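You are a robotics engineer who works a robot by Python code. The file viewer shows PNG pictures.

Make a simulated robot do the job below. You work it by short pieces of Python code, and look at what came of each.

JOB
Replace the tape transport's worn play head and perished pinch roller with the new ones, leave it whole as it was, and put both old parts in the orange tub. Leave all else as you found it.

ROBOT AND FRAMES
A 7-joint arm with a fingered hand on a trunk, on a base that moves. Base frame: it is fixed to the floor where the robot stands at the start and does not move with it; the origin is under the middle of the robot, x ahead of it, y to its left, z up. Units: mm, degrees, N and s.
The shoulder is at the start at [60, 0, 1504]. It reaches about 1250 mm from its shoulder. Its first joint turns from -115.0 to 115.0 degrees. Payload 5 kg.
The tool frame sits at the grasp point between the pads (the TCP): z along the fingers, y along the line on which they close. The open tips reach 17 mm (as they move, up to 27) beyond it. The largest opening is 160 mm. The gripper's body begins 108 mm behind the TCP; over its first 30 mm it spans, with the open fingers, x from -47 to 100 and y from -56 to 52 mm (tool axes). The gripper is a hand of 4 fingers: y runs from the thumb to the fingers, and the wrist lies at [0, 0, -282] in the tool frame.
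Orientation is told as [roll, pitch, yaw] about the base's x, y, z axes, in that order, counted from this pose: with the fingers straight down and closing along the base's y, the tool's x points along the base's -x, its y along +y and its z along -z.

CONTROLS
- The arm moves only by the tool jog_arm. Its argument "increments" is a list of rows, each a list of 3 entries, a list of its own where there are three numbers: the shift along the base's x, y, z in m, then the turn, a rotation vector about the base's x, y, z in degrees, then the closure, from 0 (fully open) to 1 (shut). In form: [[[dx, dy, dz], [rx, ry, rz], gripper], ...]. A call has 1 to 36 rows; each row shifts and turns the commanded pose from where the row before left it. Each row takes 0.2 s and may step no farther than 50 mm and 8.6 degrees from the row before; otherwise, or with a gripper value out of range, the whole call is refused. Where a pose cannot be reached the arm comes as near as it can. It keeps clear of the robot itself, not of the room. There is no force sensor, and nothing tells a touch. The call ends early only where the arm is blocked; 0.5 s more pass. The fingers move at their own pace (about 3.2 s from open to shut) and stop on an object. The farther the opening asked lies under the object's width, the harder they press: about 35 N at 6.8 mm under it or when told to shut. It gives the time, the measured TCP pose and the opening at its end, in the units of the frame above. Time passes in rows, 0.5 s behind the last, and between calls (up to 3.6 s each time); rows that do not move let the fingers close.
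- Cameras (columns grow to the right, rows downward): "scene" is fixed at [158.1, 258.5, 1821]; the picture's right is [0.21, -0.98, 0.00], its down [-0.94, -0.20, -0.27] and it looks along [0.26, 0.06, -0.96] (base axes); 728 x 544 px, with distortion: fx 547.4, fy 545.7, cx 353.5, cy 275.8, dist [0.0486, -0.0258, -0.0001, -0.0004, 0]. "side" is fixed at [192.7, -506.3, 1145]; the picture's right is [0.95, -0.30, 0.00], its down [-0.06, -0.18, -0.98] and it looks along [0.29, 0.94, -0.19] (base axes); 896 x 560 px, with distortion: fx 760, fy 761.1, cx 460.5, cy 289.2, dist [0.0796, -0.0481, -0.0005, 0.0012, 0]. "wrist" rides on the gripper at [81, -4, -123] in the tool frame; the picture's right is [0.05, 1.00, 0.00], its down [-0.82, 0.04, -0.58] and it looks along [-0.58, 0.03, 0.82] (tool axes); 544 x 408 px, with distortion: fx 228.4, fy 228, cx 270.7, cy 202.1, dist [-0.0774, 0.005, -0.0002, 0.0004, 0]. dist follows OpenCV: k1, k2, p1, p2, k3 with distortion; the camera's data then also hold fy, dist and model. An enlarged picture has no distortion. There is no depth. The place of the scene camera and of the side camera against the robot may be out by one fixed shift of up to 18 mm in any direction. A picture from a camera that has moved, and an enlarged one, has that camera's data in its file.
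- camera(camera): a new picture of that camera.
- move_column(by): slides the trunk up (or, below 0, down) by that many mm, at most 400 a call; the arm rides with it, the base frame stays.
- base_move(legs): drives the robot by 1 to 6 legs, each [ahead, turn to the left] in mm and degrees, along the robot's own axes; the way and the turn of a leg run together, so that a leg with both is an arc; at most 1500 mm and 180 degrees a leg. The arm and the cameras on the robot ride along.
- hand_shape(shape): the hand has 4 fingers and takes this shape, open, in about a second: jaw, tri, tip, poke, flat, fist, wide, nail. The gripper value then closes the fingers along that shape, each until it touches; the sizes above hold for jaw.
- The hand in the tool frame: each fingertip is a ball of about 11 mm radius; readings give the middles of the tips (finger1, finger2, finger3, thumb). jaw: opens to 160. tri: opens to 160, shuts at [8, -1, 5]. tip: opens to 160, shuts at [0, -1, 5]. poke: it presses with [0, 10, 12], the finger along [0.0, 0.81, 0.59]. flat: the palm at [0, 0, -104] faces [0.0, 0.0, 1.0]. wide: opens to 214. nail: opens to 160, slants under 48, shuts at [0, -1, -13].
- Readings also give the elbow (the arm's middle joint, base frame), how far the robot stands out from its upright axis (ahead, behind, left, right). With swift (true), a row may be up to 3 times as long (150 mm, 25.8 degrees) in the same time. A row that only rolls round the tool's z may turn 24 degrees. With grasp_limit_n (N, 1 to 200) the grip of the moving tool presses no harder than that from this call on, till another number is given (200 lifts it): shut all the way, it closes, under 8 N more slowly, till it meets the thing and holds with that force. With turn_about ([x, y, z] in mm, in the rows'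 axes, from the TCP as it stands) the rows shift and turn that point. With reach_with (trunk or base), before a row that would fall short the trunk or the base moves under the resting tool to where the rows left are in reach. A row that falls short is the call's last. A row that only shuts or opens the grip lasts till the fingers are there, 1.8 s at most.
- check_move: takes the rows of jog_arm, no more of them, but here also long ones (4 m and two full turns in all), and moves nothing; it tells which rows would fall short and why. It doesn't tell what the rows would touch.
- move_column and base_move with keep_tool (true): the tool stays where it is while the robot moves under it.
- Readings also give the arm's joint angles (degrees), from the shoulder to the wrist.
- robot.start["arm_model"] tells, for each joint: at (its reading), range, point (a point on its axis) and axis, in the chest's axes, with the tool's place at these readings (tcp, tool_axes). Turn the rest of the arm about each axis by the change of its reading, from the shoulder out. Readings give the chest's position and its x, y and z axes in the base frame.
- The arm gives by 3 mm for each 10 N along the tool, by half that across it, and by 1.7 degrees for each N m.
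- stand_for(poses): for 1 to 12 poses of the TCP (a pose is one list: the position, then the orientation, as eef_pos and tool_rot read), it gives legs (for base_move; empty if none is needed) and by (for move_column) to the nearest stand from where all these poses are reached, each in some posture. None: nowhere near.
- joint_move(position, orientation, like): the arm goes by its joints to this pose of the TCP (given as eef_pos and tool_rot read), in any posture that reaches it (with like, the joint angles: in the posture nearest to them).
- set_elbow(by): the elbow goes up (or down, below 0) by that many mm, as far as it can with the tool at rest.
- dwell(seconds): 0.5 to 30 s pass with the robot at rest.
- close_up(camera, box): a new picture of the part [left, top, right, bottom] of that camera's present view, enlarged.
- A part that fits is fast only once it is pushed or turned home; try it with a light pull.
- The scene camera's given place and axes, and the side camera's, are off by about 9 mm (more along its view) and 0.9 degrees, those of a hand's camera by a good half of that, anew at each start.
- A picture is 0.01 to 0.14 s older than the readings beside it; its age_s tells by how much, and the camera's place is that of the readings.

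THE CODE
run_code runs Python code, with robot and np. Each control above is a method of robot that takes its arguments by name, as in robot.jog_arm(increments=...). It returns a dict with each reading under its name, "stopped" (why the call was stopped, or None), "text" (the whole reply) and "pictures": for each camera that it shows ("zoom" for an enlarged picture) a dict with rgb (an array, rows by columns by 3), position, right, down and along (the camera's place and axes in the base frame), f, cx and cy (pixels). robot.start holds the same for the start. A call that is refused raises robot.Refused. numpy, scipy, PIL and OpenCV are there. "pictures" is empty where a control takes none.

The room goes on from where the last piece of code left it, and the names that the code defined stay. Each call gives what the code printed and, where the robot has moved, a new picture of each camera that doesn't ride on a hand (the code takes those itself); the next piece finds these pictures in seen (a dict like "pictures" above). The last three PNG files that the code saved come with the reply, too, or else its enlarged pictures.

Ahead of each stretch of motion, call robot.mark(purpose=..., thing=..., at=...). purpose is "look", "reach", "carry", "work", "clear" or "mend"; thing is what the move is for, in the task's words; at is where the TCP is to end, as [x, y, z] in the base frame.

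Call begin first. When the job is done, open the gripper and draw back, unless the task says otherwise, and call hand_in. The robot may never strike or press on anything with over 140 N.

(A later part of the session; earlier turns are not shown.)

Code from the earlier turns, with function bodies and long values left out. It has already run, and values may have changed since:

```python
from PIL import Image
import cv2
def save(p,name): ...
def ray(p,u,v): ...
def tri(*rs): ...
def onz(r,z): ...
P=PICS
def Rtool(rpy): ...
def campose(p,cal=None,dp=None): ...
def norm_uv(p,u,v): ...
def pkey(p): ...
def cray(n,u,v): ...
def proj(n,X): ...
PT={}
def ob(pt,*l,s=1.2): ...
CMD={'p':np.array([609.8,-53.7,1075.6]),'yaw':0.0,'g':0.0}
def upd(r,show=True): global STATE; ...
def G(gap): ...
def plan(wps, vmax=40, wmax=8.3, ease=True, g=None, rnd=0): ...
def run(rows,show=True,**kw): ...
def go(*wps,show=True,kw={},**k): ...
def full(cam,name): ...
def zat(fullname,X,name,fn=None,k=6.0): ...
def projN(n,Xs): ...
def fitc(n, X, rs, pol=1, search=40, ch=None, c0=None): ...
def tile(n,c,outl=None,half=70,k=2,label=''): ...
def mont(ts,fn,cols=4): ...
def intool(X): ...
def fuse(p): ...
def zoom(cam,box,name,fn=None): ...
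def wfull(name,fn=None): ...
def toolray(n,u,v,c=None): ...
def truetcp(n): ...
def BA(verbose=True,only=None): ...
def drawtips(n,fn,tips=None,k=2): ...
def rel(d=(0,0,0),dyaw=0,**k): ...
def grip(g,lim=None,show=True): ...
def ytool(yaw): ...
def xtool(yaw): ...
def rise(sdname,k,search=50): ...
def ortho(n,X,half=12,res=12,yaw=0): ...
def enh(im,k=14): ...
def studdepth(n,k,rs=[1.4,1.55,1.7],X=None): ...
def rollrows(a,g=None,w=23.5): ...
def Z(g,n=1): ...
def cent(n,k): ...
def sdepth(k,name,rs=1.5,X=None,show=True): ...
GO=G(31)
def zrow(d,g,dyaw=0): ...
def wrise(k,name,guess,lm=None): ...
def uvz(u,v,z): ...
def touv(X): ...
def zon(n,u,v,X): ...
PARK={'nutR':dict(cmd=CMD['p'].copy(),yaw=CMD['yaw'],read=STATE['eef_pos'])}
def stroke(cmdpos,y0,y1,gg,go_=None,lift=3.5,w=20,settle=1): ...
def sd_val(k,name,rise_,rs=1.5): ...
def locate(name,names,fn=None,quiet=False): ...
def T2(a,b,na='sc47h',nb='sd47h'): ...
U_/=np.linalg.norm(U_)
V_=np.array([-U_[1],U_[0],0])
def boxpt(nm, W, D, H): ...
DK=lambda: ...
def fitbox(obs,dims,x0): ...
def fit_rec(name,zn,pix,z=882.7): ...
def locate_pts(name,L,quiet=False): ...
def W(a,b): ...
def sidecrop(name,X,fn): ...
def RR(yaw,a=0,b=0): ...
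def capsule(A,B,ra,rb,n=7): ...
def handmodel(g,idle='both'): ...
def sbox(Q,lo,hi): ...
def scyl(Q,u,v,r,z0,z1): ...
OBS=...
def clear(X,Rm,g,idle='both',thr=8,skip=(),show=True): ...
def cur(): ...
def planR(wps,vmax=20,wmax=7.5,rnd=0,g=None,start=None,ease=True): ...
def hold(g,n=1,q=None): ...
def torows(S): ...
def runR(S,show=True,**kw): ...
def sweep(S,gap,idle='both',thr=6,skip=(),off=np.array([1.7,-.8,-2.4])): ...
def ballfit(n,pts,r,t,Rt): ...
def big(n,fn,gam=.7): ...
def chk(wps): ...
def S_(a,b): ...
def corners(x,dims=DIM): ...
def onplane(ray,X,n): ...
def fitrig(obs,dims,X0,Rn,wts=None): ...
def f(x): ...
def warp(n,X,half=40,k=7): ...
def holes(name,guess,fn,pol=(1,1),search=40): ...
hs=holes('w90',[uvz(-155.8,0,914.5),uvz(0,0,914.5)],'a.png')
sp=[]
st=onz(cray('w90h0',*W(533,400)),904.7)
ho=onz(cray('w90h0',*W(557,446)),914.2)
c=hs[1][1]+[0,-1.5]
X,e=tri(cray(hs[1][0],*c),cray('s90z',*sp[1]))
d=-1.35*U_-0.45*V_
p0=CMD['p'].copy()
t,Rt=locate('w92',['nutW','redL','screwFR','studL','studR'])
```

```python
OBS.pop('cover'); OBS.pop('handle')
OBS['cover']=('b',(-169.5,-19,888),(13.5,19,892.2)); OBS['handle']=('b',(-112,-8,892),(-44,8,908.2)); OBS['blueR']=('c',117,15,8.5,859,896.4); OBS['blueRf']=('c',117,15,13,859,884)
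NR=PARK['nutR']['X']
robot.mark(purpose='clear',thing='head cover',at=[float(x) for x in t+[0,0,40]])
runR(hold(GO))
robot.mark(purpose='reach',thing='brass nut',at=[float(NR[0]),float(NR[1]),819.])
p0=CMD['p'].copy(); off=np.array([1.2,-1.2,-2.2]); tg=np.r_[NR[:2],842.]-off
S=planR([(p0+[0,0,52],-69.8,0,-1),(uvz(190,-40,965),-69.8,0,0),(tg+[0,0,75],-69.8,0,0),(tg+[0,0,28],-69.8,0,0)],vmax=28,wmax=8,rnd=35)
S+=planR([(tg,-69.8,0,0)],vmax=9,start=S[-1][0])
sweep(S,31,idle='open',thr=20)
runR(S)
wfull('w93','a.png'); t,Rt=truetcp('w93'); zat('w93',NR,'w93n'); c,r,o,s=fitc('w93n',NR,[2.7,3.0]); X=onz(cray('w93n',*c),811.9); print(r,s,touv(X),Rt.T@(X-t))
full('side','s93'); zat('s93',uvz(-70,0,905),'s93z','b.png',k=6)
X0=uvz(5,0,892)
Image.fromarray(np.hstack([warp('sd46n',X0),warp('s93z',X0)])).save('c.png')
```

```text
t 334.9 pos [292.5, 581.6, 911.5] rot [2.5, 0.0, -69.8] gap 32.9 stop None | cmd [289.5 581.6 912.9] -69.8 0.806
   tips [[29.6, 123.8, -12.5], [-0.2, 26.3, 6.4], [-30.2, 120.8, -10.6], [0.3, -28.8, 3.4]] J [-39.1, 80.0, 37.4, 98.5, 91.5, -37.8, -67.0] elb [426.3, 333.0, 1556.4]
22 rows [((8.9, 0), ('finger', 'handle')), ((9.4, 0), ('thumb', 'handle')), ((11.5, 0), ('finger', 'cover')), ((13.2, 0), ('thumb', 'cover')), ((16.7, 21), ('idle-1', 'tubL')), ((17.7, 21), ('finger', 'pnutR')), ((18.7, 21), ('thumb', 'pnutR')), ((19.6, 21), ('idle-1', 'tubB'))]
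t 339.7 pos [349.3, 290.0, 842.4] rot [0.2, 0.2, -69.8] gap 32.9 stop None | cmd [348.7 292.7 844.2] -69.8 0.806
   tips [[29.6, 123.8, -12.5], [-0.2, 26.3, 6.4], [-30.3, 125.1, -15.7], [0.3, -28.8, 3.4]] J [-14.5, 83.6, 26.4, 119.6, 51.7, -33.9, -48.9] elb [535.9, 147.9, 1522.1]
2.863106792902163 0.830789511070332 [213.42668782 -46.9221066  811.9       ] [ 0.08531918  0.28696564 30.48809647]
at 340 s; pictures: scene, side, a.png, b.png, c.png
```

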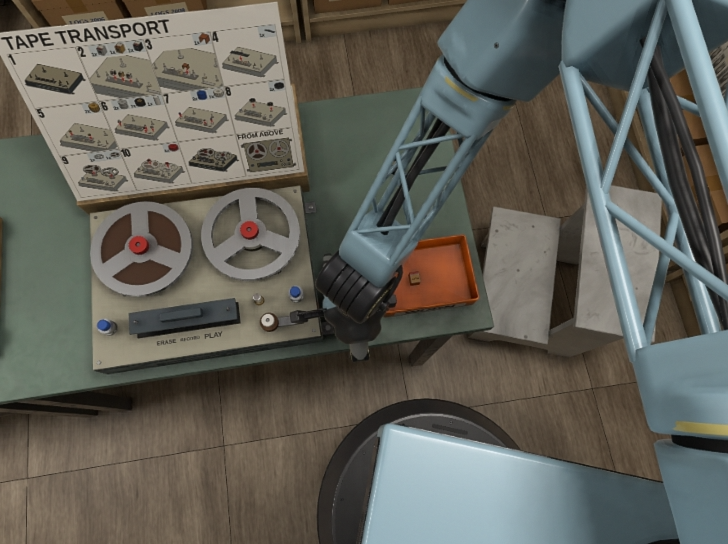

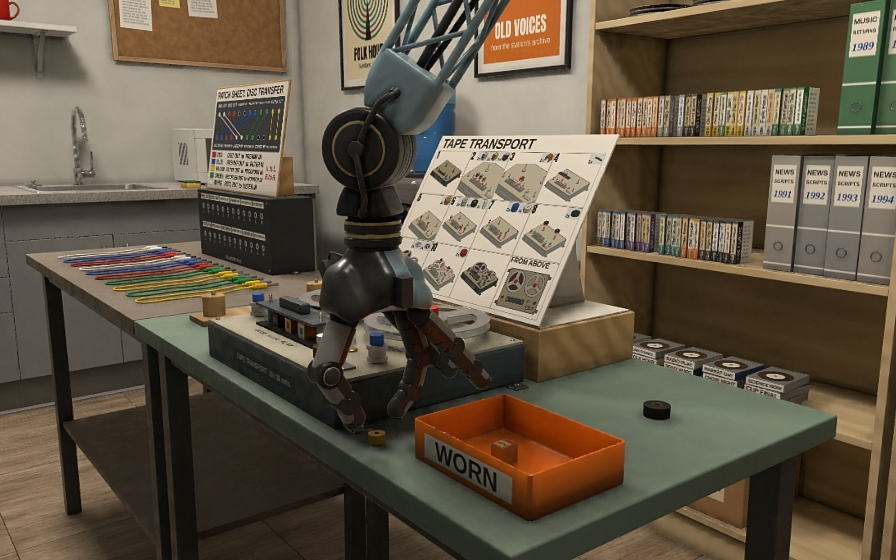

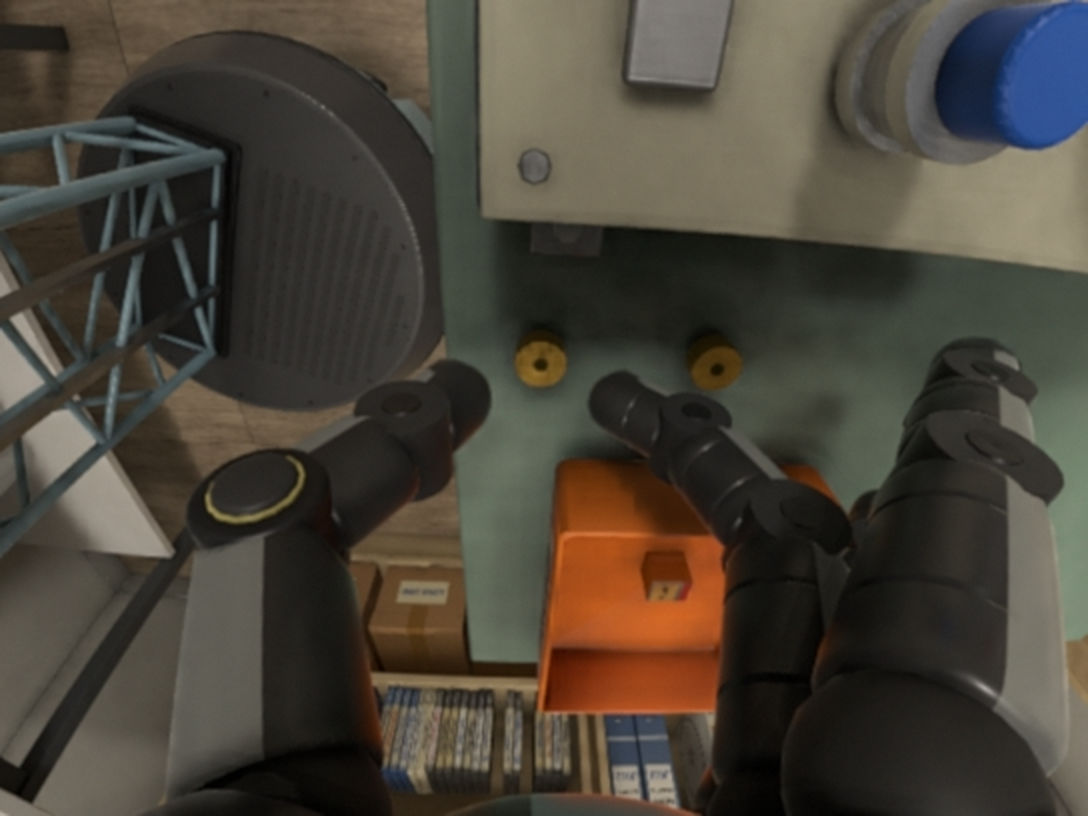

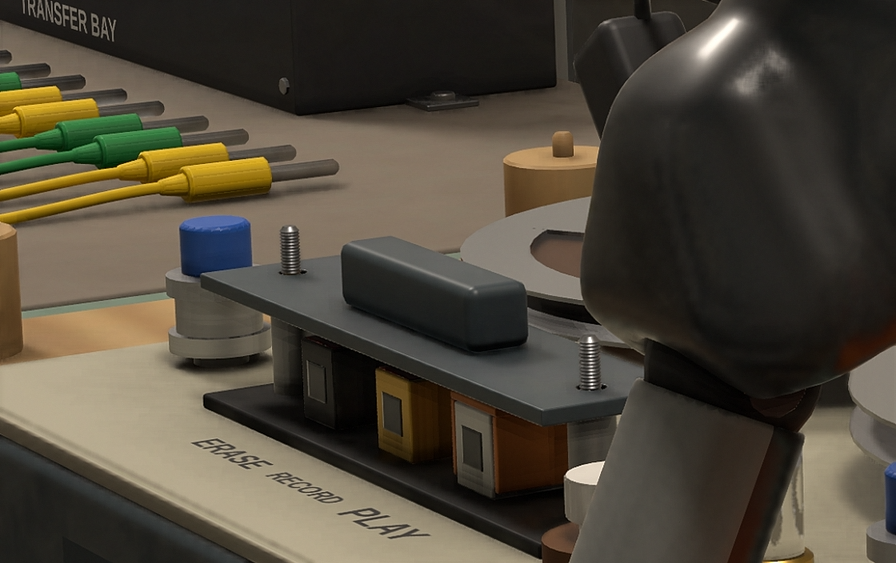

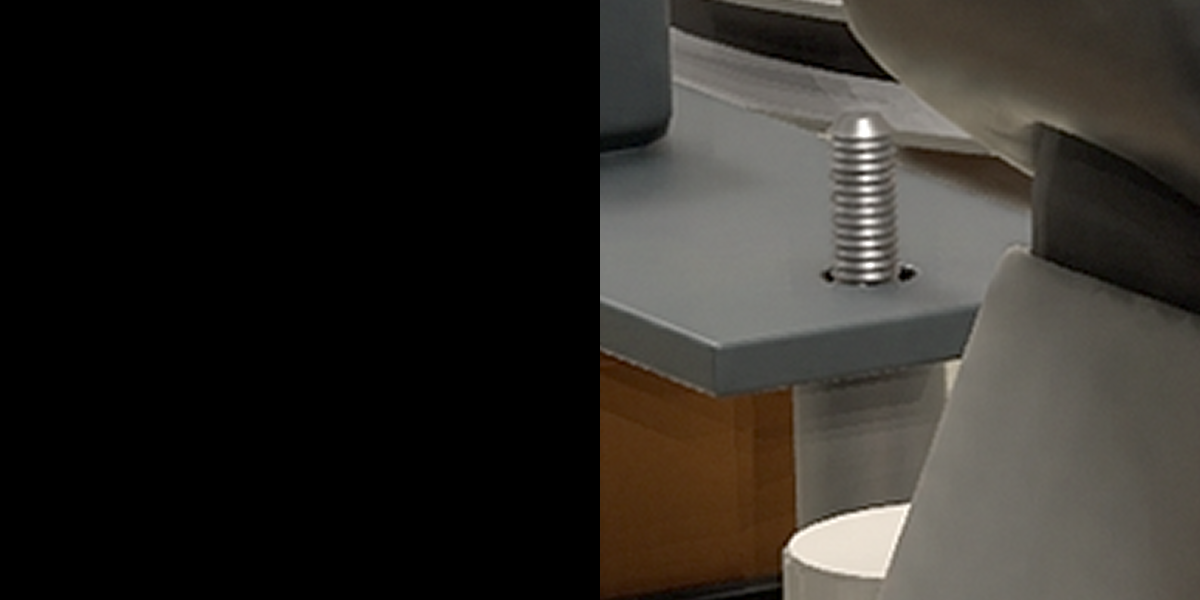

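```python
X0=uvz(5,0,895); ks=[]
for k in P:
    if P[k]['cam']=='side' and P[k]['f']>3000 and k.startswith('sd'):
        u,v=proj(k,X0)
        if 110<u<780 and 100<v<460: ks.append(k)
print(ks)
Image.fromarray(np.hstack([warp(ks[0],X0),warp('s93z',X0)])).save('c.png')
sidecrop('s93b',NR+[0,0,8],'b.png')
```

```text
['sd3n', 'sd4n', 'sd5n', 'sd6nutR', 'sd6nutL', 'sd6nutW', 'sd6i', 'sd7nutR', 'sd7nutL', 'sd7n', 'sd9nutR', 'sd9n', 'sd10n', 'sd13n', 'sd14nutR', 'sd14nutL', 'sd14nutW', 'sd14n', 'sd16nutR', 'sd16nutW', 'sd16n', 'sd19nutR', 'sd19n', 'sd23n', 'sd24n', 'sd43n', 'sd45n', 'sd47h', 'sd48h', 'sd49h', 'sd50h', 'sd51h', 'sd52s', 'sd53k', 'sd54k', 'sd55k', 'sd56k', 'sd56k2', 'sd57h', 'sd58h', 'sd59h']
at 340 s; pictures: c.png, b.png
```

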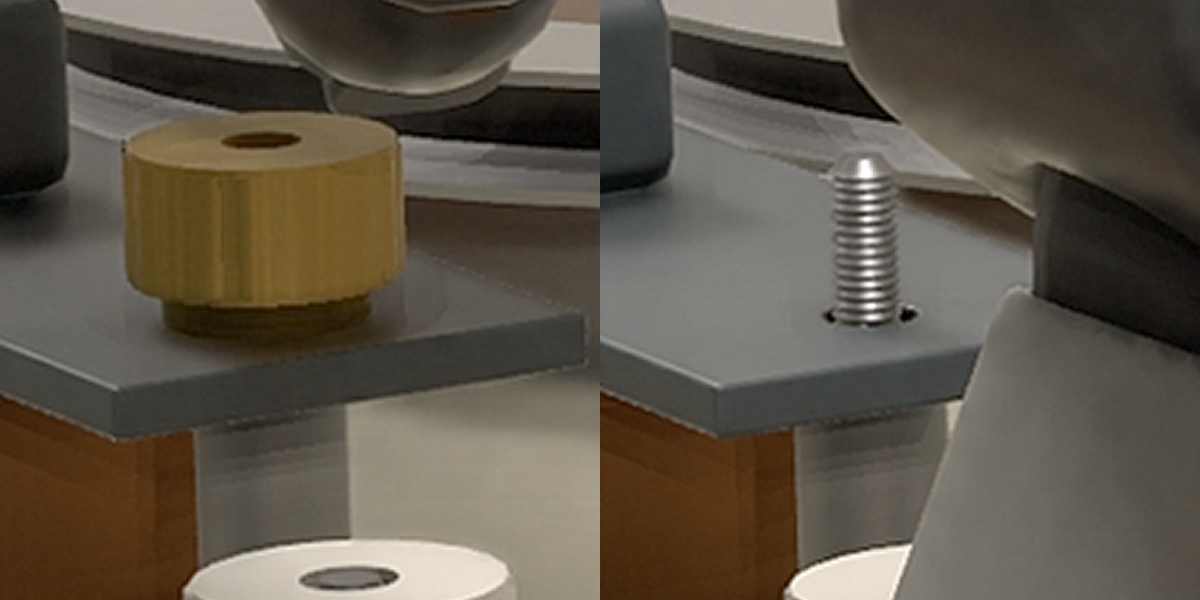

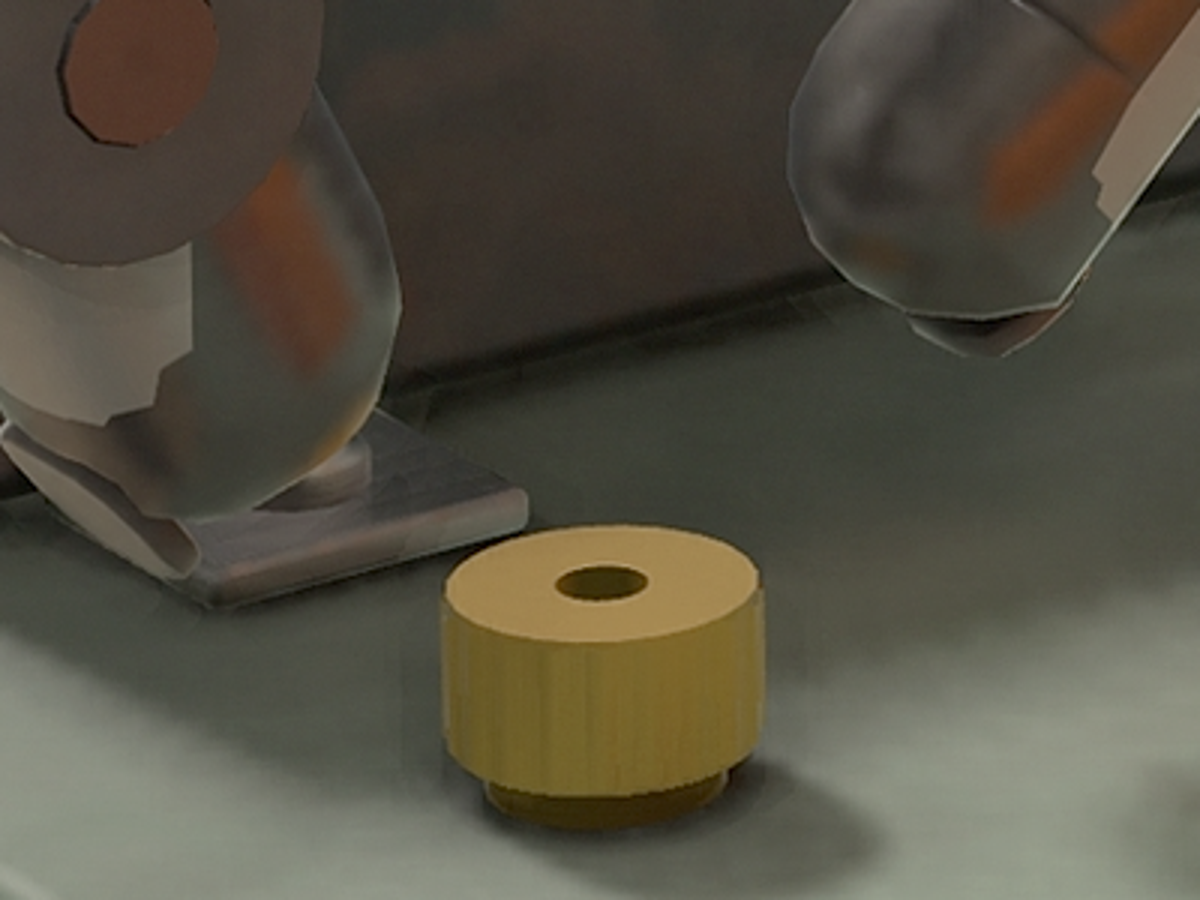

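```python
d=np.r_[(X-t)[:2],-24.6]
runR(planR([(CMD['p']+d,-69.8,0,0)],vmax=8))
runR(hold(G(12)),grasp_limit_n=12)
robot.mark(purpose='carry',thing='brass nut',at=[float(PT['nutR'][0]),float(PT['nutR'][1]),914.])
runR(planR([(CMD['p']+[0,0,16],-69.8,0,0)],vmax=8))
wfull('w94'); zoom('wrist',[205,150,345,245],'w94p'); big('w94p','a.png'); sidecrop('s94',NR+[0,0,16],'b.png')
```

```text
t 341.2 pos [350.6, 292.4, 817.5] rot [-0.1, 0.2, -69.7] gap 32.8 stop None | cmd [349.  293.  819.6] -69.8 0.806
   tips [[29.6, 123.8, -12.5], [-0.5, 25.1, 5.7], [-30.3, 125.1, -15.7], [0.3, -28.4, 4.4]] J [-14.7, 86.3, 25.8, 116.8, 51.0, -33.6, -49.3] elb [539.3, 148.6, 1496.4]
t 342.2 pos [350.3, 292.4, 817.1] rot [0.0, 0.2, -69.7] gap 21.1 stop None | cmd [349.  293.  819.6] -69.8 0.925
   tips [[29.8, 102.2, 1.9], [0.2, 15.0, 4.3], [-30.6, 103.6, 0.2], [-0.2, -22.2, 2.7]] J [-14.7, 86.4, 25.8, 116.8, 50.8, -33.7, -49.2] elb [539.3, 148.6, 1496.4]
t 343.1 pos [350.5, 294.0, 833.7] rot [0.2, 0.2, -69.7] gap 15.2 stop None | cmd [349.  293.  835.6] -69.8 0.925
   tips [[30.2, 95.3, 3.7], [-0.4, 12.1, 3.6], [-29.7, 94.8, 3.5], [-0.4, -16.5, 2.2]] J [-14.6, 84.7, 26.1, 118.4, 51.3, -33.8, -48.9] elb [539.1, 146.6, 1510.9]
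at 343 s; pictures: scene, side, a.png, b.png
```

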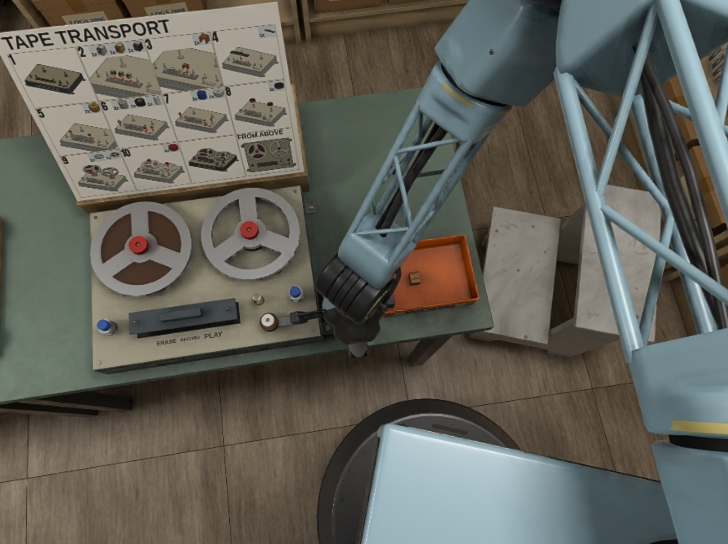

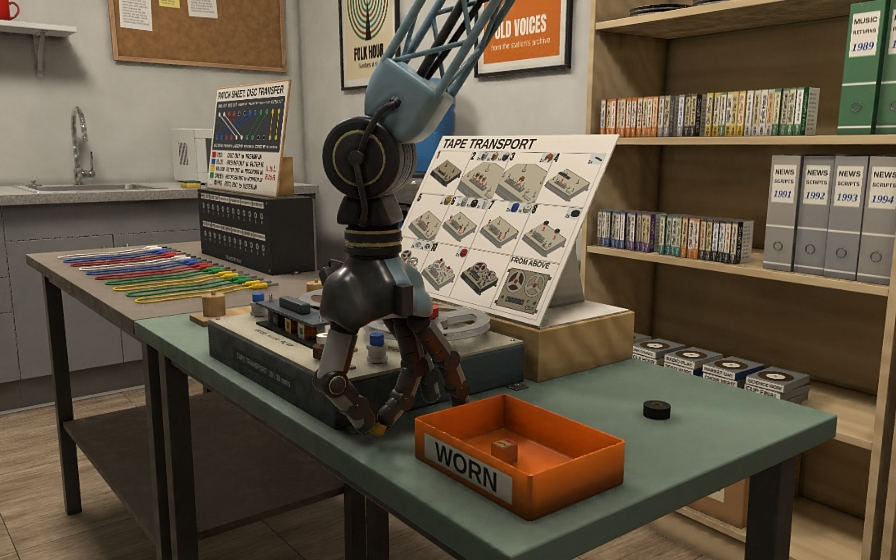

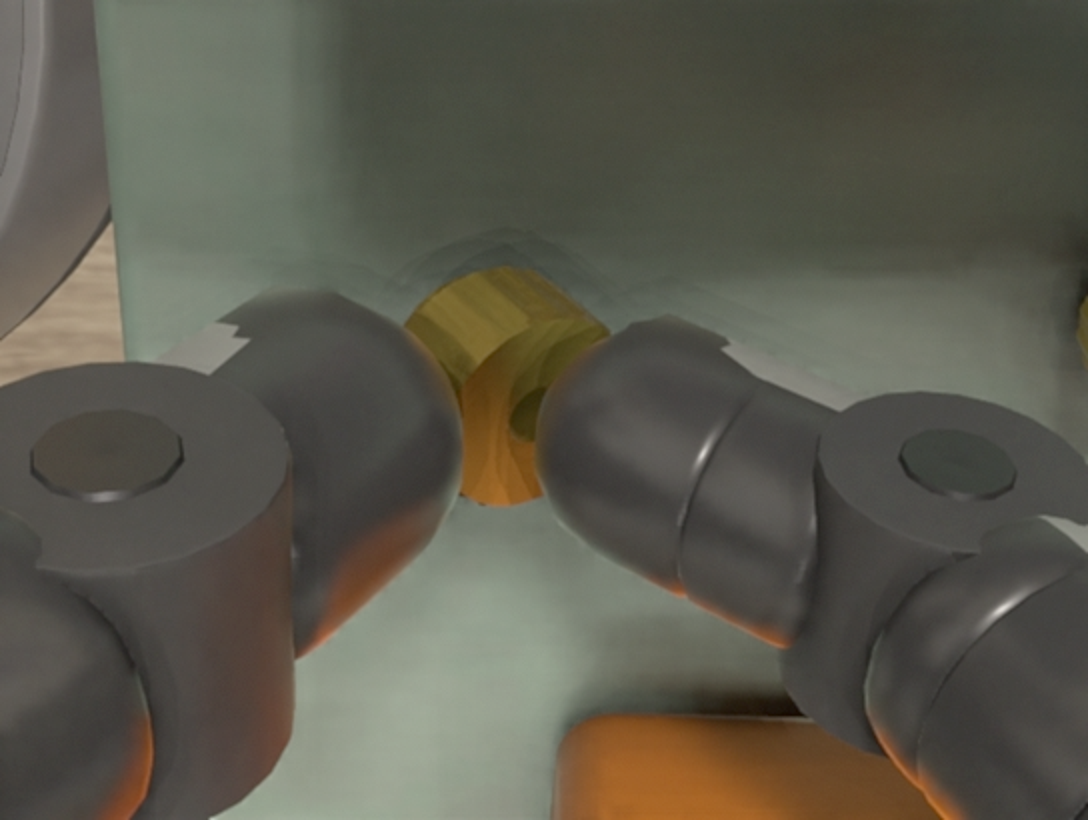

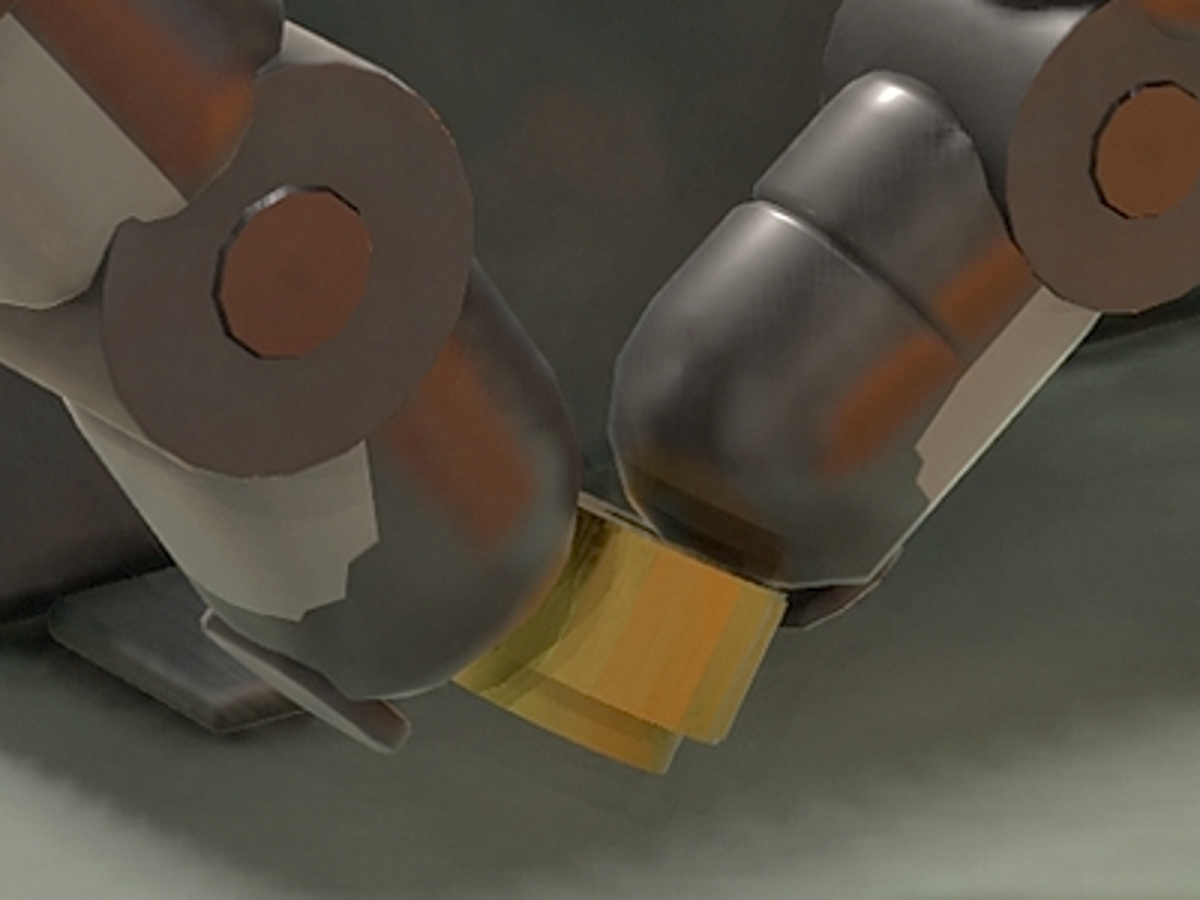

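```python
sidecrop('s95',NR+[0,0,16],'b.png'); t,Rt=truetcp('w94'); print(touv(t))
for nm,q in dict(low=(665,775),tnail=(390,752),fnail=(805,628),rim=(786,597),rim2=(582,492)).items():
    Y=onplane(cray('s94z',*S_(*q)),t,Rt[:,0]); print(nm,touv(Y).round(1),(Rt.T@(Y-t)).round(1))
print('table at the nut',touv(zon('s93bz',*S_(605,582),X)))
wfull('w95'); zoom('wrist',[205,150,345,245],'w95p'); big('w95p','a.png')
```

```text
[210.5845457  -45.7191757  833.24771734]
low [210.5 -41.  805.2] [ 0.   4.6 28.1]
tnail [210.4 -60.7 811.5] [  0.  -15.1  21.7]
fnail [210.5 -30.6 812.4] [ 0.  15.  20.9]
rim [210.5 -32.  814.8] [ 0.  13.7 18.5]
rim2 [210.5 -46.7 825.1] [ 0.  -1.   8.1]
table at the nut [213.43364048 -46.91084088 812.10722587]
at 343 s; pictures: b.png, a.png
```

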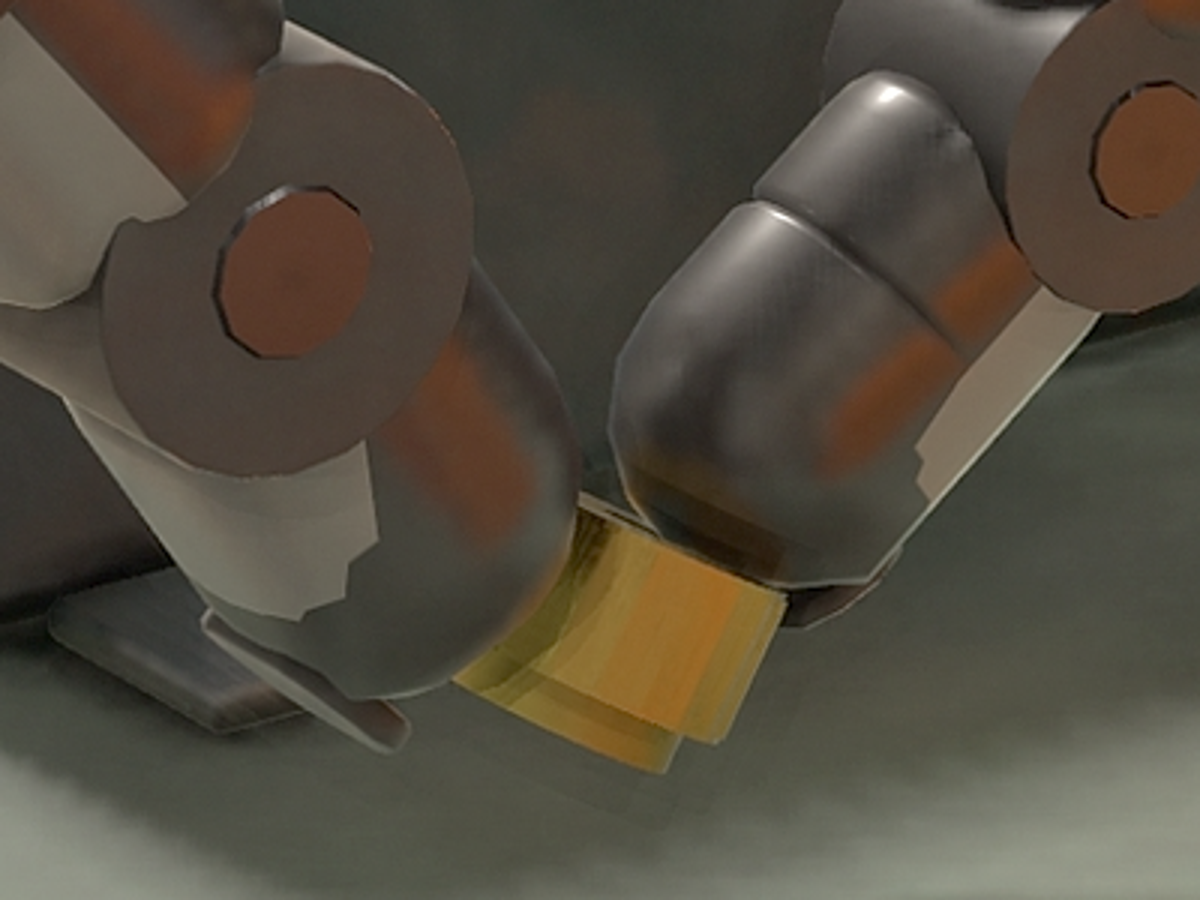

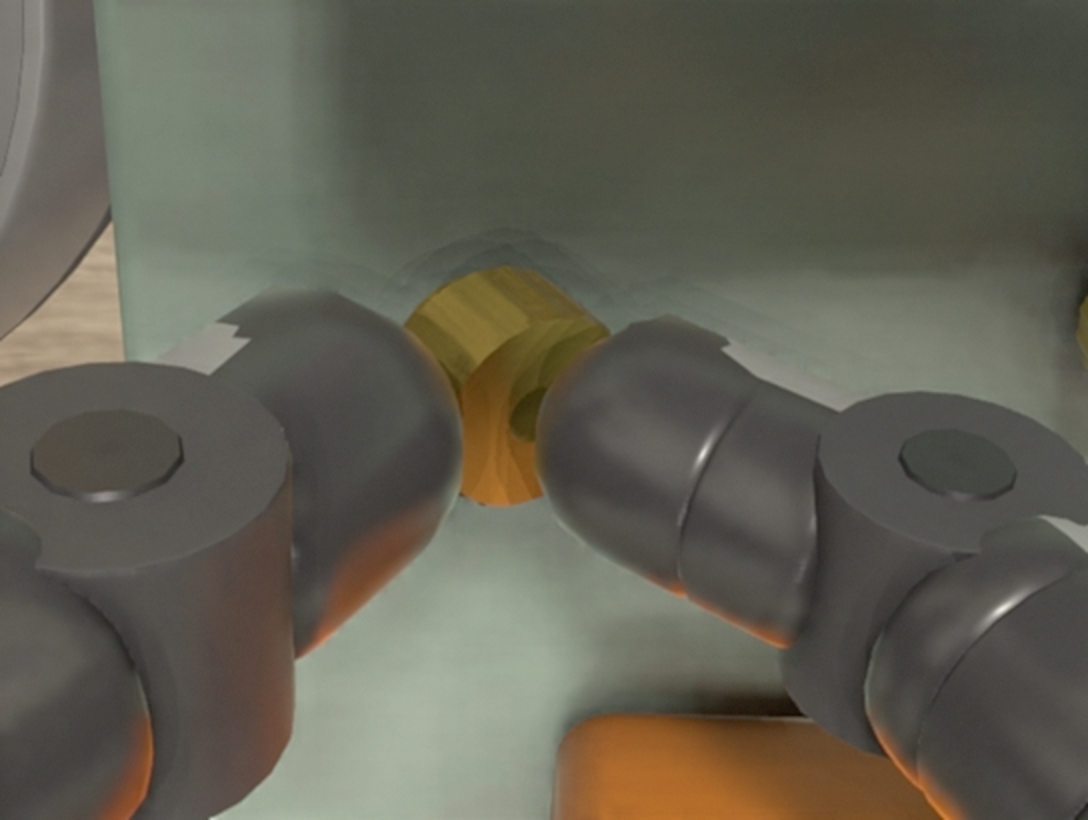

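```python
robot.mark(purpose='mend',thing='brass nut',at=[float(t[0]),float(t[1]),827.])
S=planR([(CMD['p']+[0,0,-6.8],-69.8,0,0)],vmax=3.5)
S+=hold(CMD['g'],1,S[-1][0])+hold(G(30),1,S[-1][0])
S+=planR([(CMD['p']+[0,0,14],-69.8,0,0)],vmax=9,start=S[-1][0],g=G(30))
runR(S)
wfull('w96'); zoom('wrist',[205,150,345,245],'w96p'); big('w96p','a.png'); sidecrop('s96',NR+[0,0,16],'b.png')
```

```text
t 346.3 pos [350.8, 292.7, 848.0] rot [0.2, 0.3, -69.7] gap 30.3 stop None | cmd [349.  293.  849.6] -69.8 0.812
   tips [[30.6, 125.0, -15.2], [0.3, 26.1, 5.8], [-30.2, 124.0, -13.6], [-0.5, -26.5, 4.4]] J [-14.5, 83.2, 26.5, 119.7, 52.1, -33.8, -49.1] elb [536.7, 147.3, 1526.6]
at 346 s; pictures: scene, side, a.png, b.png
```

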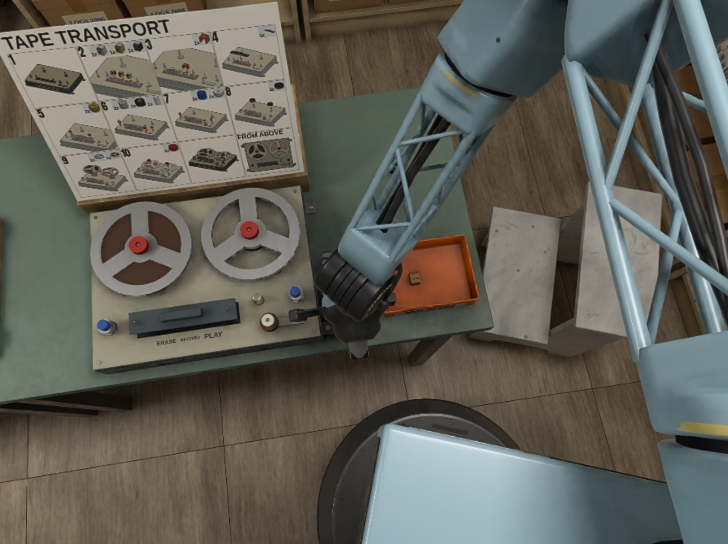

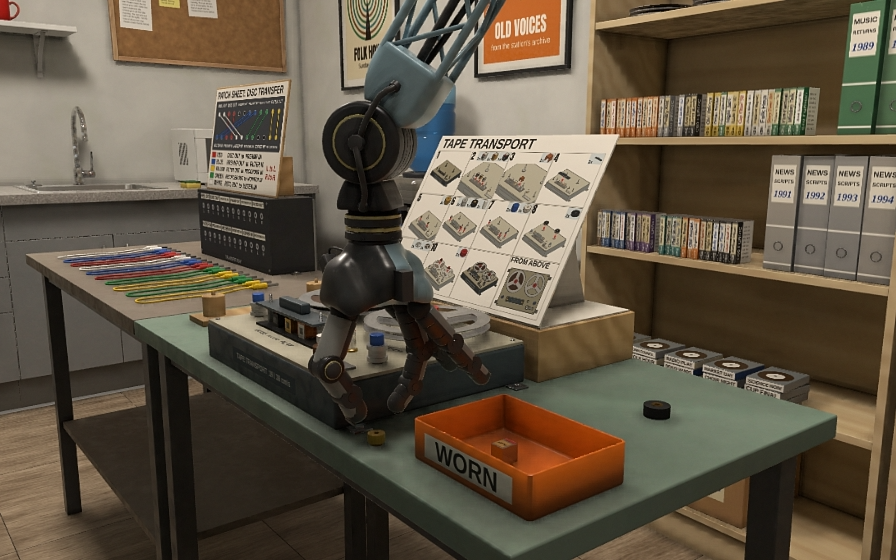

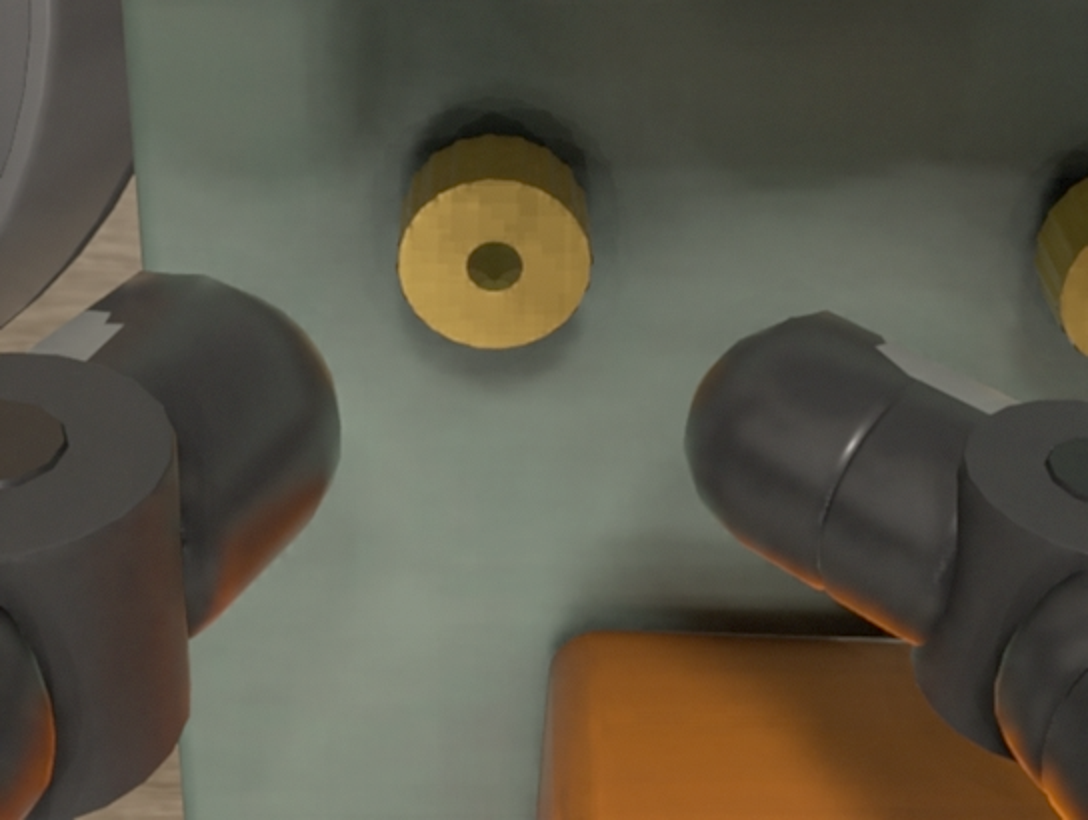

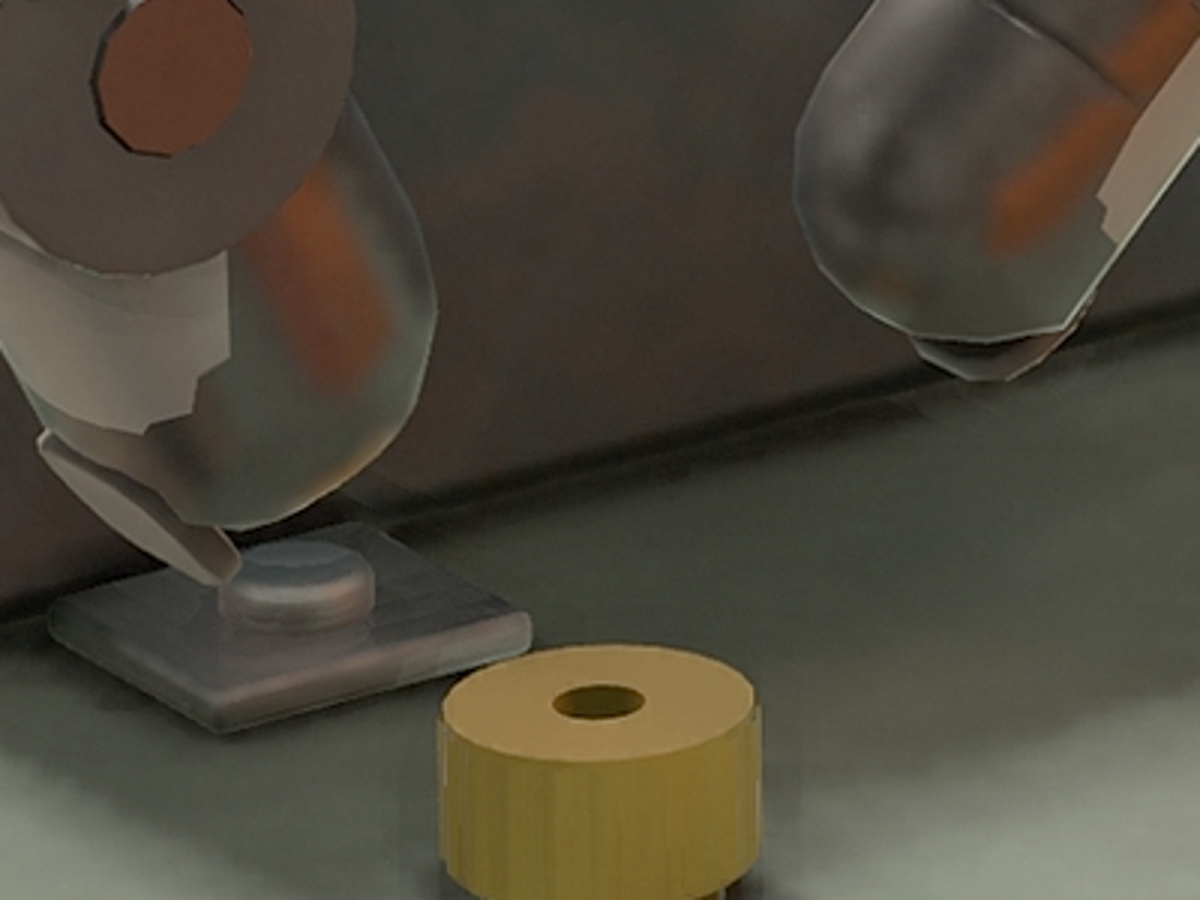

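```python
r=robot.hand_shape(shape='nail'); upd(r); CMD['g']=0
runR(hold(G(30),2),grasp_limit_n=5)
wfull('w97','a.png'); t,Rt=truetcp('w97'); full('side','s97'); zat('s97',t+Rt@[0,25,-15],'s97p',k=4.5)
def grid(n,t,Rt,fn,ys=(-80,141),zs=(-80,41)):
    im=np.array(Image.fromarray(P[n]['rgb']).resize((1792,1120),Image.BICUBIC)); im=(255*(im/255.)**.6).astype(np.uint8)
    for y in range(ys[0],ys[1],10):
        a,b=projN(n,[t+Rt@[0,y,zs[0]],t+Rt@[0,y,zs[1]-1]])*2+.5
        cv2.line(im,tuple(a.astype(int)),tuple(b.astype(int)),(0,255,255) if y%50==0 else (0,130,130),1); cv2.putText(im,str(y),tuple(b.astype(int)),0,.5,(255,255,0),1)
    for z in range(zs[0],zs[1],10):
        a,b=projN(n,[t+Rt@[0,ys[0],z],t+Rt@[0,ys[1]-1,z]])*2+.5
        cv2.line(im,tuple(a.astype(int)),tuple(b.astype(int)),(0,255,255) if z%50==0 else (0,130,130),1); cv2.putText(im,str(z),tuple((a-[35,0]).astype(int)),0,.5,(255,255,0),1)
    Image.fromarray(im).save(fn)
grid('s97p',t,Rt,'b.png',ys=(-70,141))
```

```text
t 347.2 pos [350.9, 292.8, 847.8] rot [0.2, 0.2, -69.7] gap 159.7 stop None | cmd [349.  293.  849.6] -69.8 0.812
   tips [[30.6, 125.0, -15.2], [-0.9, 90.4, 6.6], [-30.2, 124.0, -13.6], [-0.3, -87.9, 5.9]] J [-14.5, 83.2, 26.5, 119.7, 52.1, -33.8, -49.1] elb [538.5, 147.1, 1528.7]
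t 350.6 pos [350.9, 292.8, 847.8] rot [0.2, 0.2, -69.7] gap 30.3 stop None | cmd [349.  293.  849.6] -69.8 0.812
   tips [[30.0, 118.6, -10.1], [-0.2, 25.0, -11.8], [-30.4, 123.1, -12.4], [0.1, -28.3, -13.0]] J [-14.5, 83.2, 26.5, 119.7, 52.1, -33.8, -49.1] elb [538.5, 147.1, 1528.7]
at 351 s; pictures: scene, side, a.png, b.png
```

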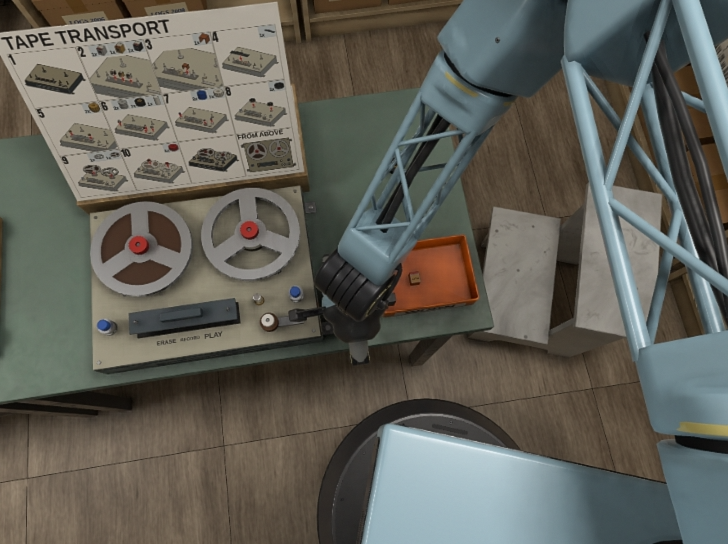

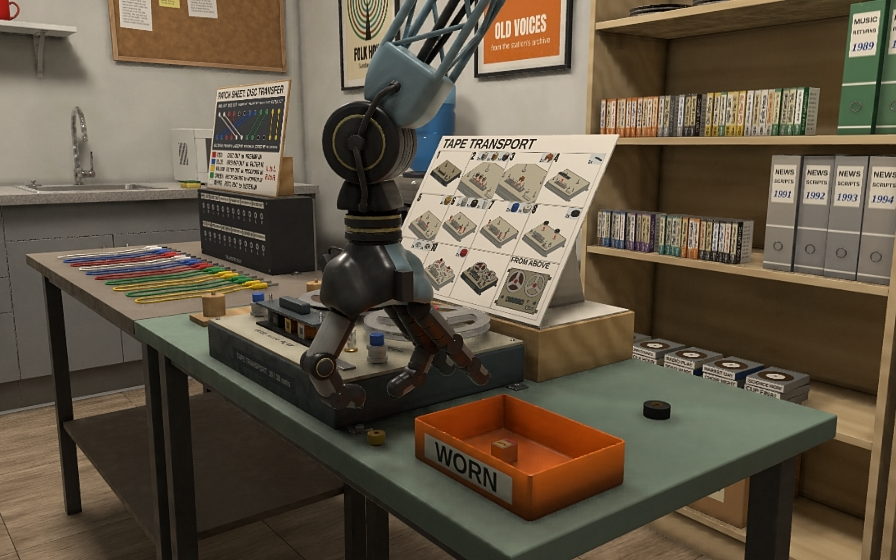

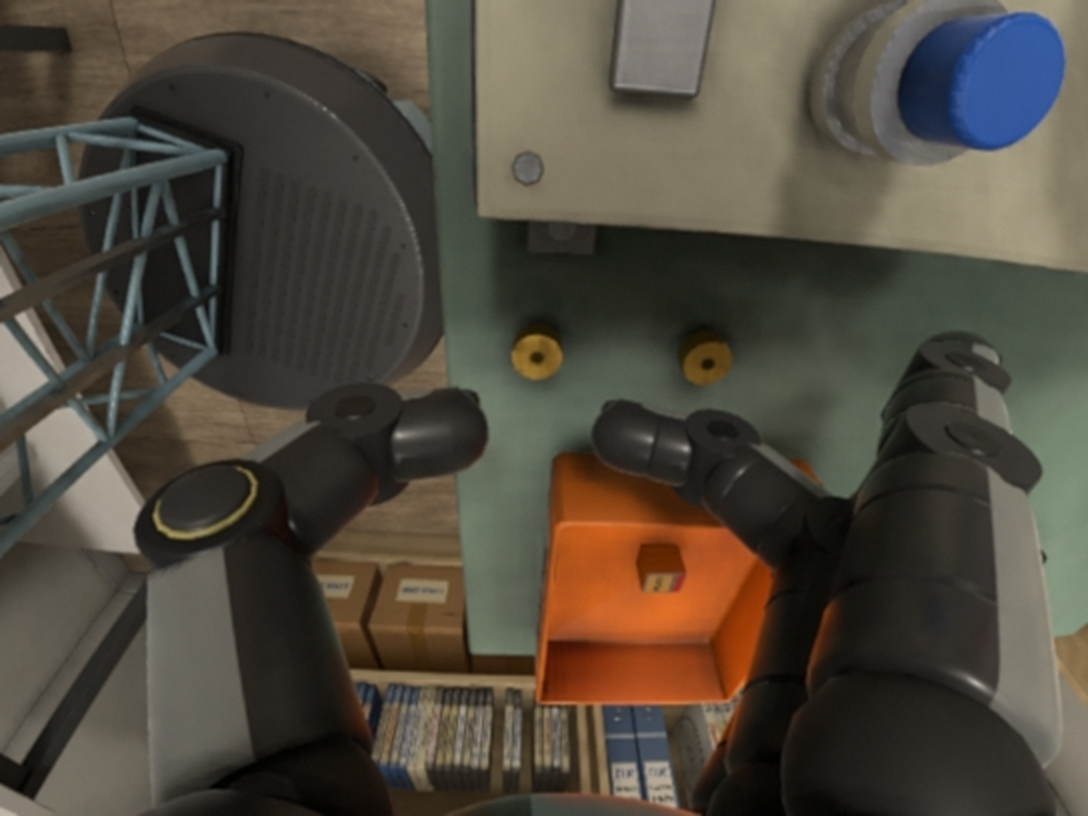

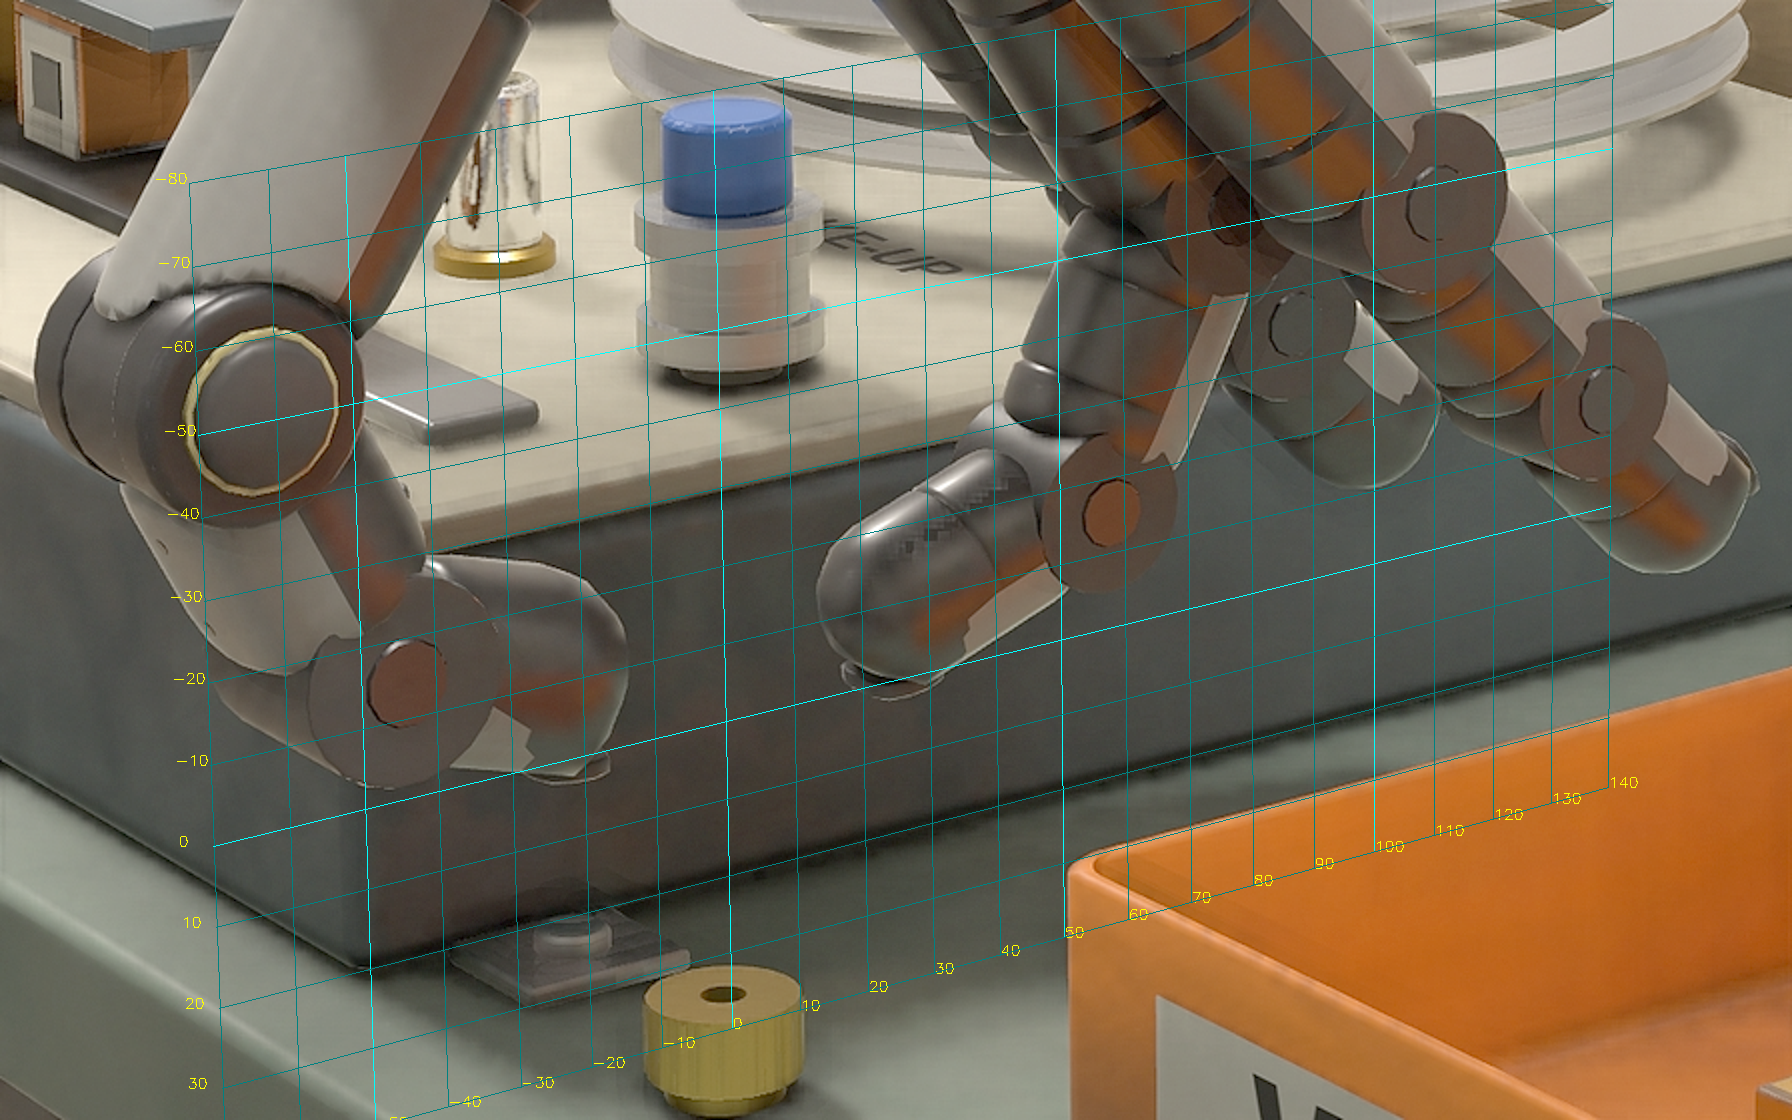

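```python
zat('w97',NR,'w97n'); c,r,o,s=fitc('w97n',NR,[2.7,3.0]); X=onz(cray('w97n',*c),811.9); print(r,s,touv(X),Rt.T@(X-t))
robot.mark(purpose='reach',thing='brass nut',at=[float(X[0]),float(X[1]),800.])
d=np.r_[(X-t)[:2],800.6-t[2]]+0.3*V_
runR(planR([(CMD['p']+d*[1,1,.4],-69.8,0,0),(CMD['p']+d,-69.8,0,0)],vmax=9))
wfull('w98'); zoom('wrist',[205,160,345,255],'w98p'); big('w98p','a.png'); sidecrop('s98',NR+[0,0,0],'b.png')
```

```text
2.8677892131728804 0.8618231875163205 [211.54295492 -46.48368526 811.9       ] [ 0.15505221 -1.15438059 35.69537539]
t 352.5 pos [348.9, 293.1, 799.8] rot [0.2, 0.2, -69.7] gap 30.1 stop None | cmd [348.2 293.  802.6] -69.8 0.812
   tips [[30.3, 122.0, -11.7], [-0.2, 25.0, -11.8], [-30.4, 123.1, -12.4], [-0.6, -27.9, -14.1]] J [-14.9, 88.3, 25.3, 115.1, 49.7, -33.8, -48.8] elb [535.4, 150.8, 1479.5]
at 353 s; pictures: scene, side, a.png, b.png
```

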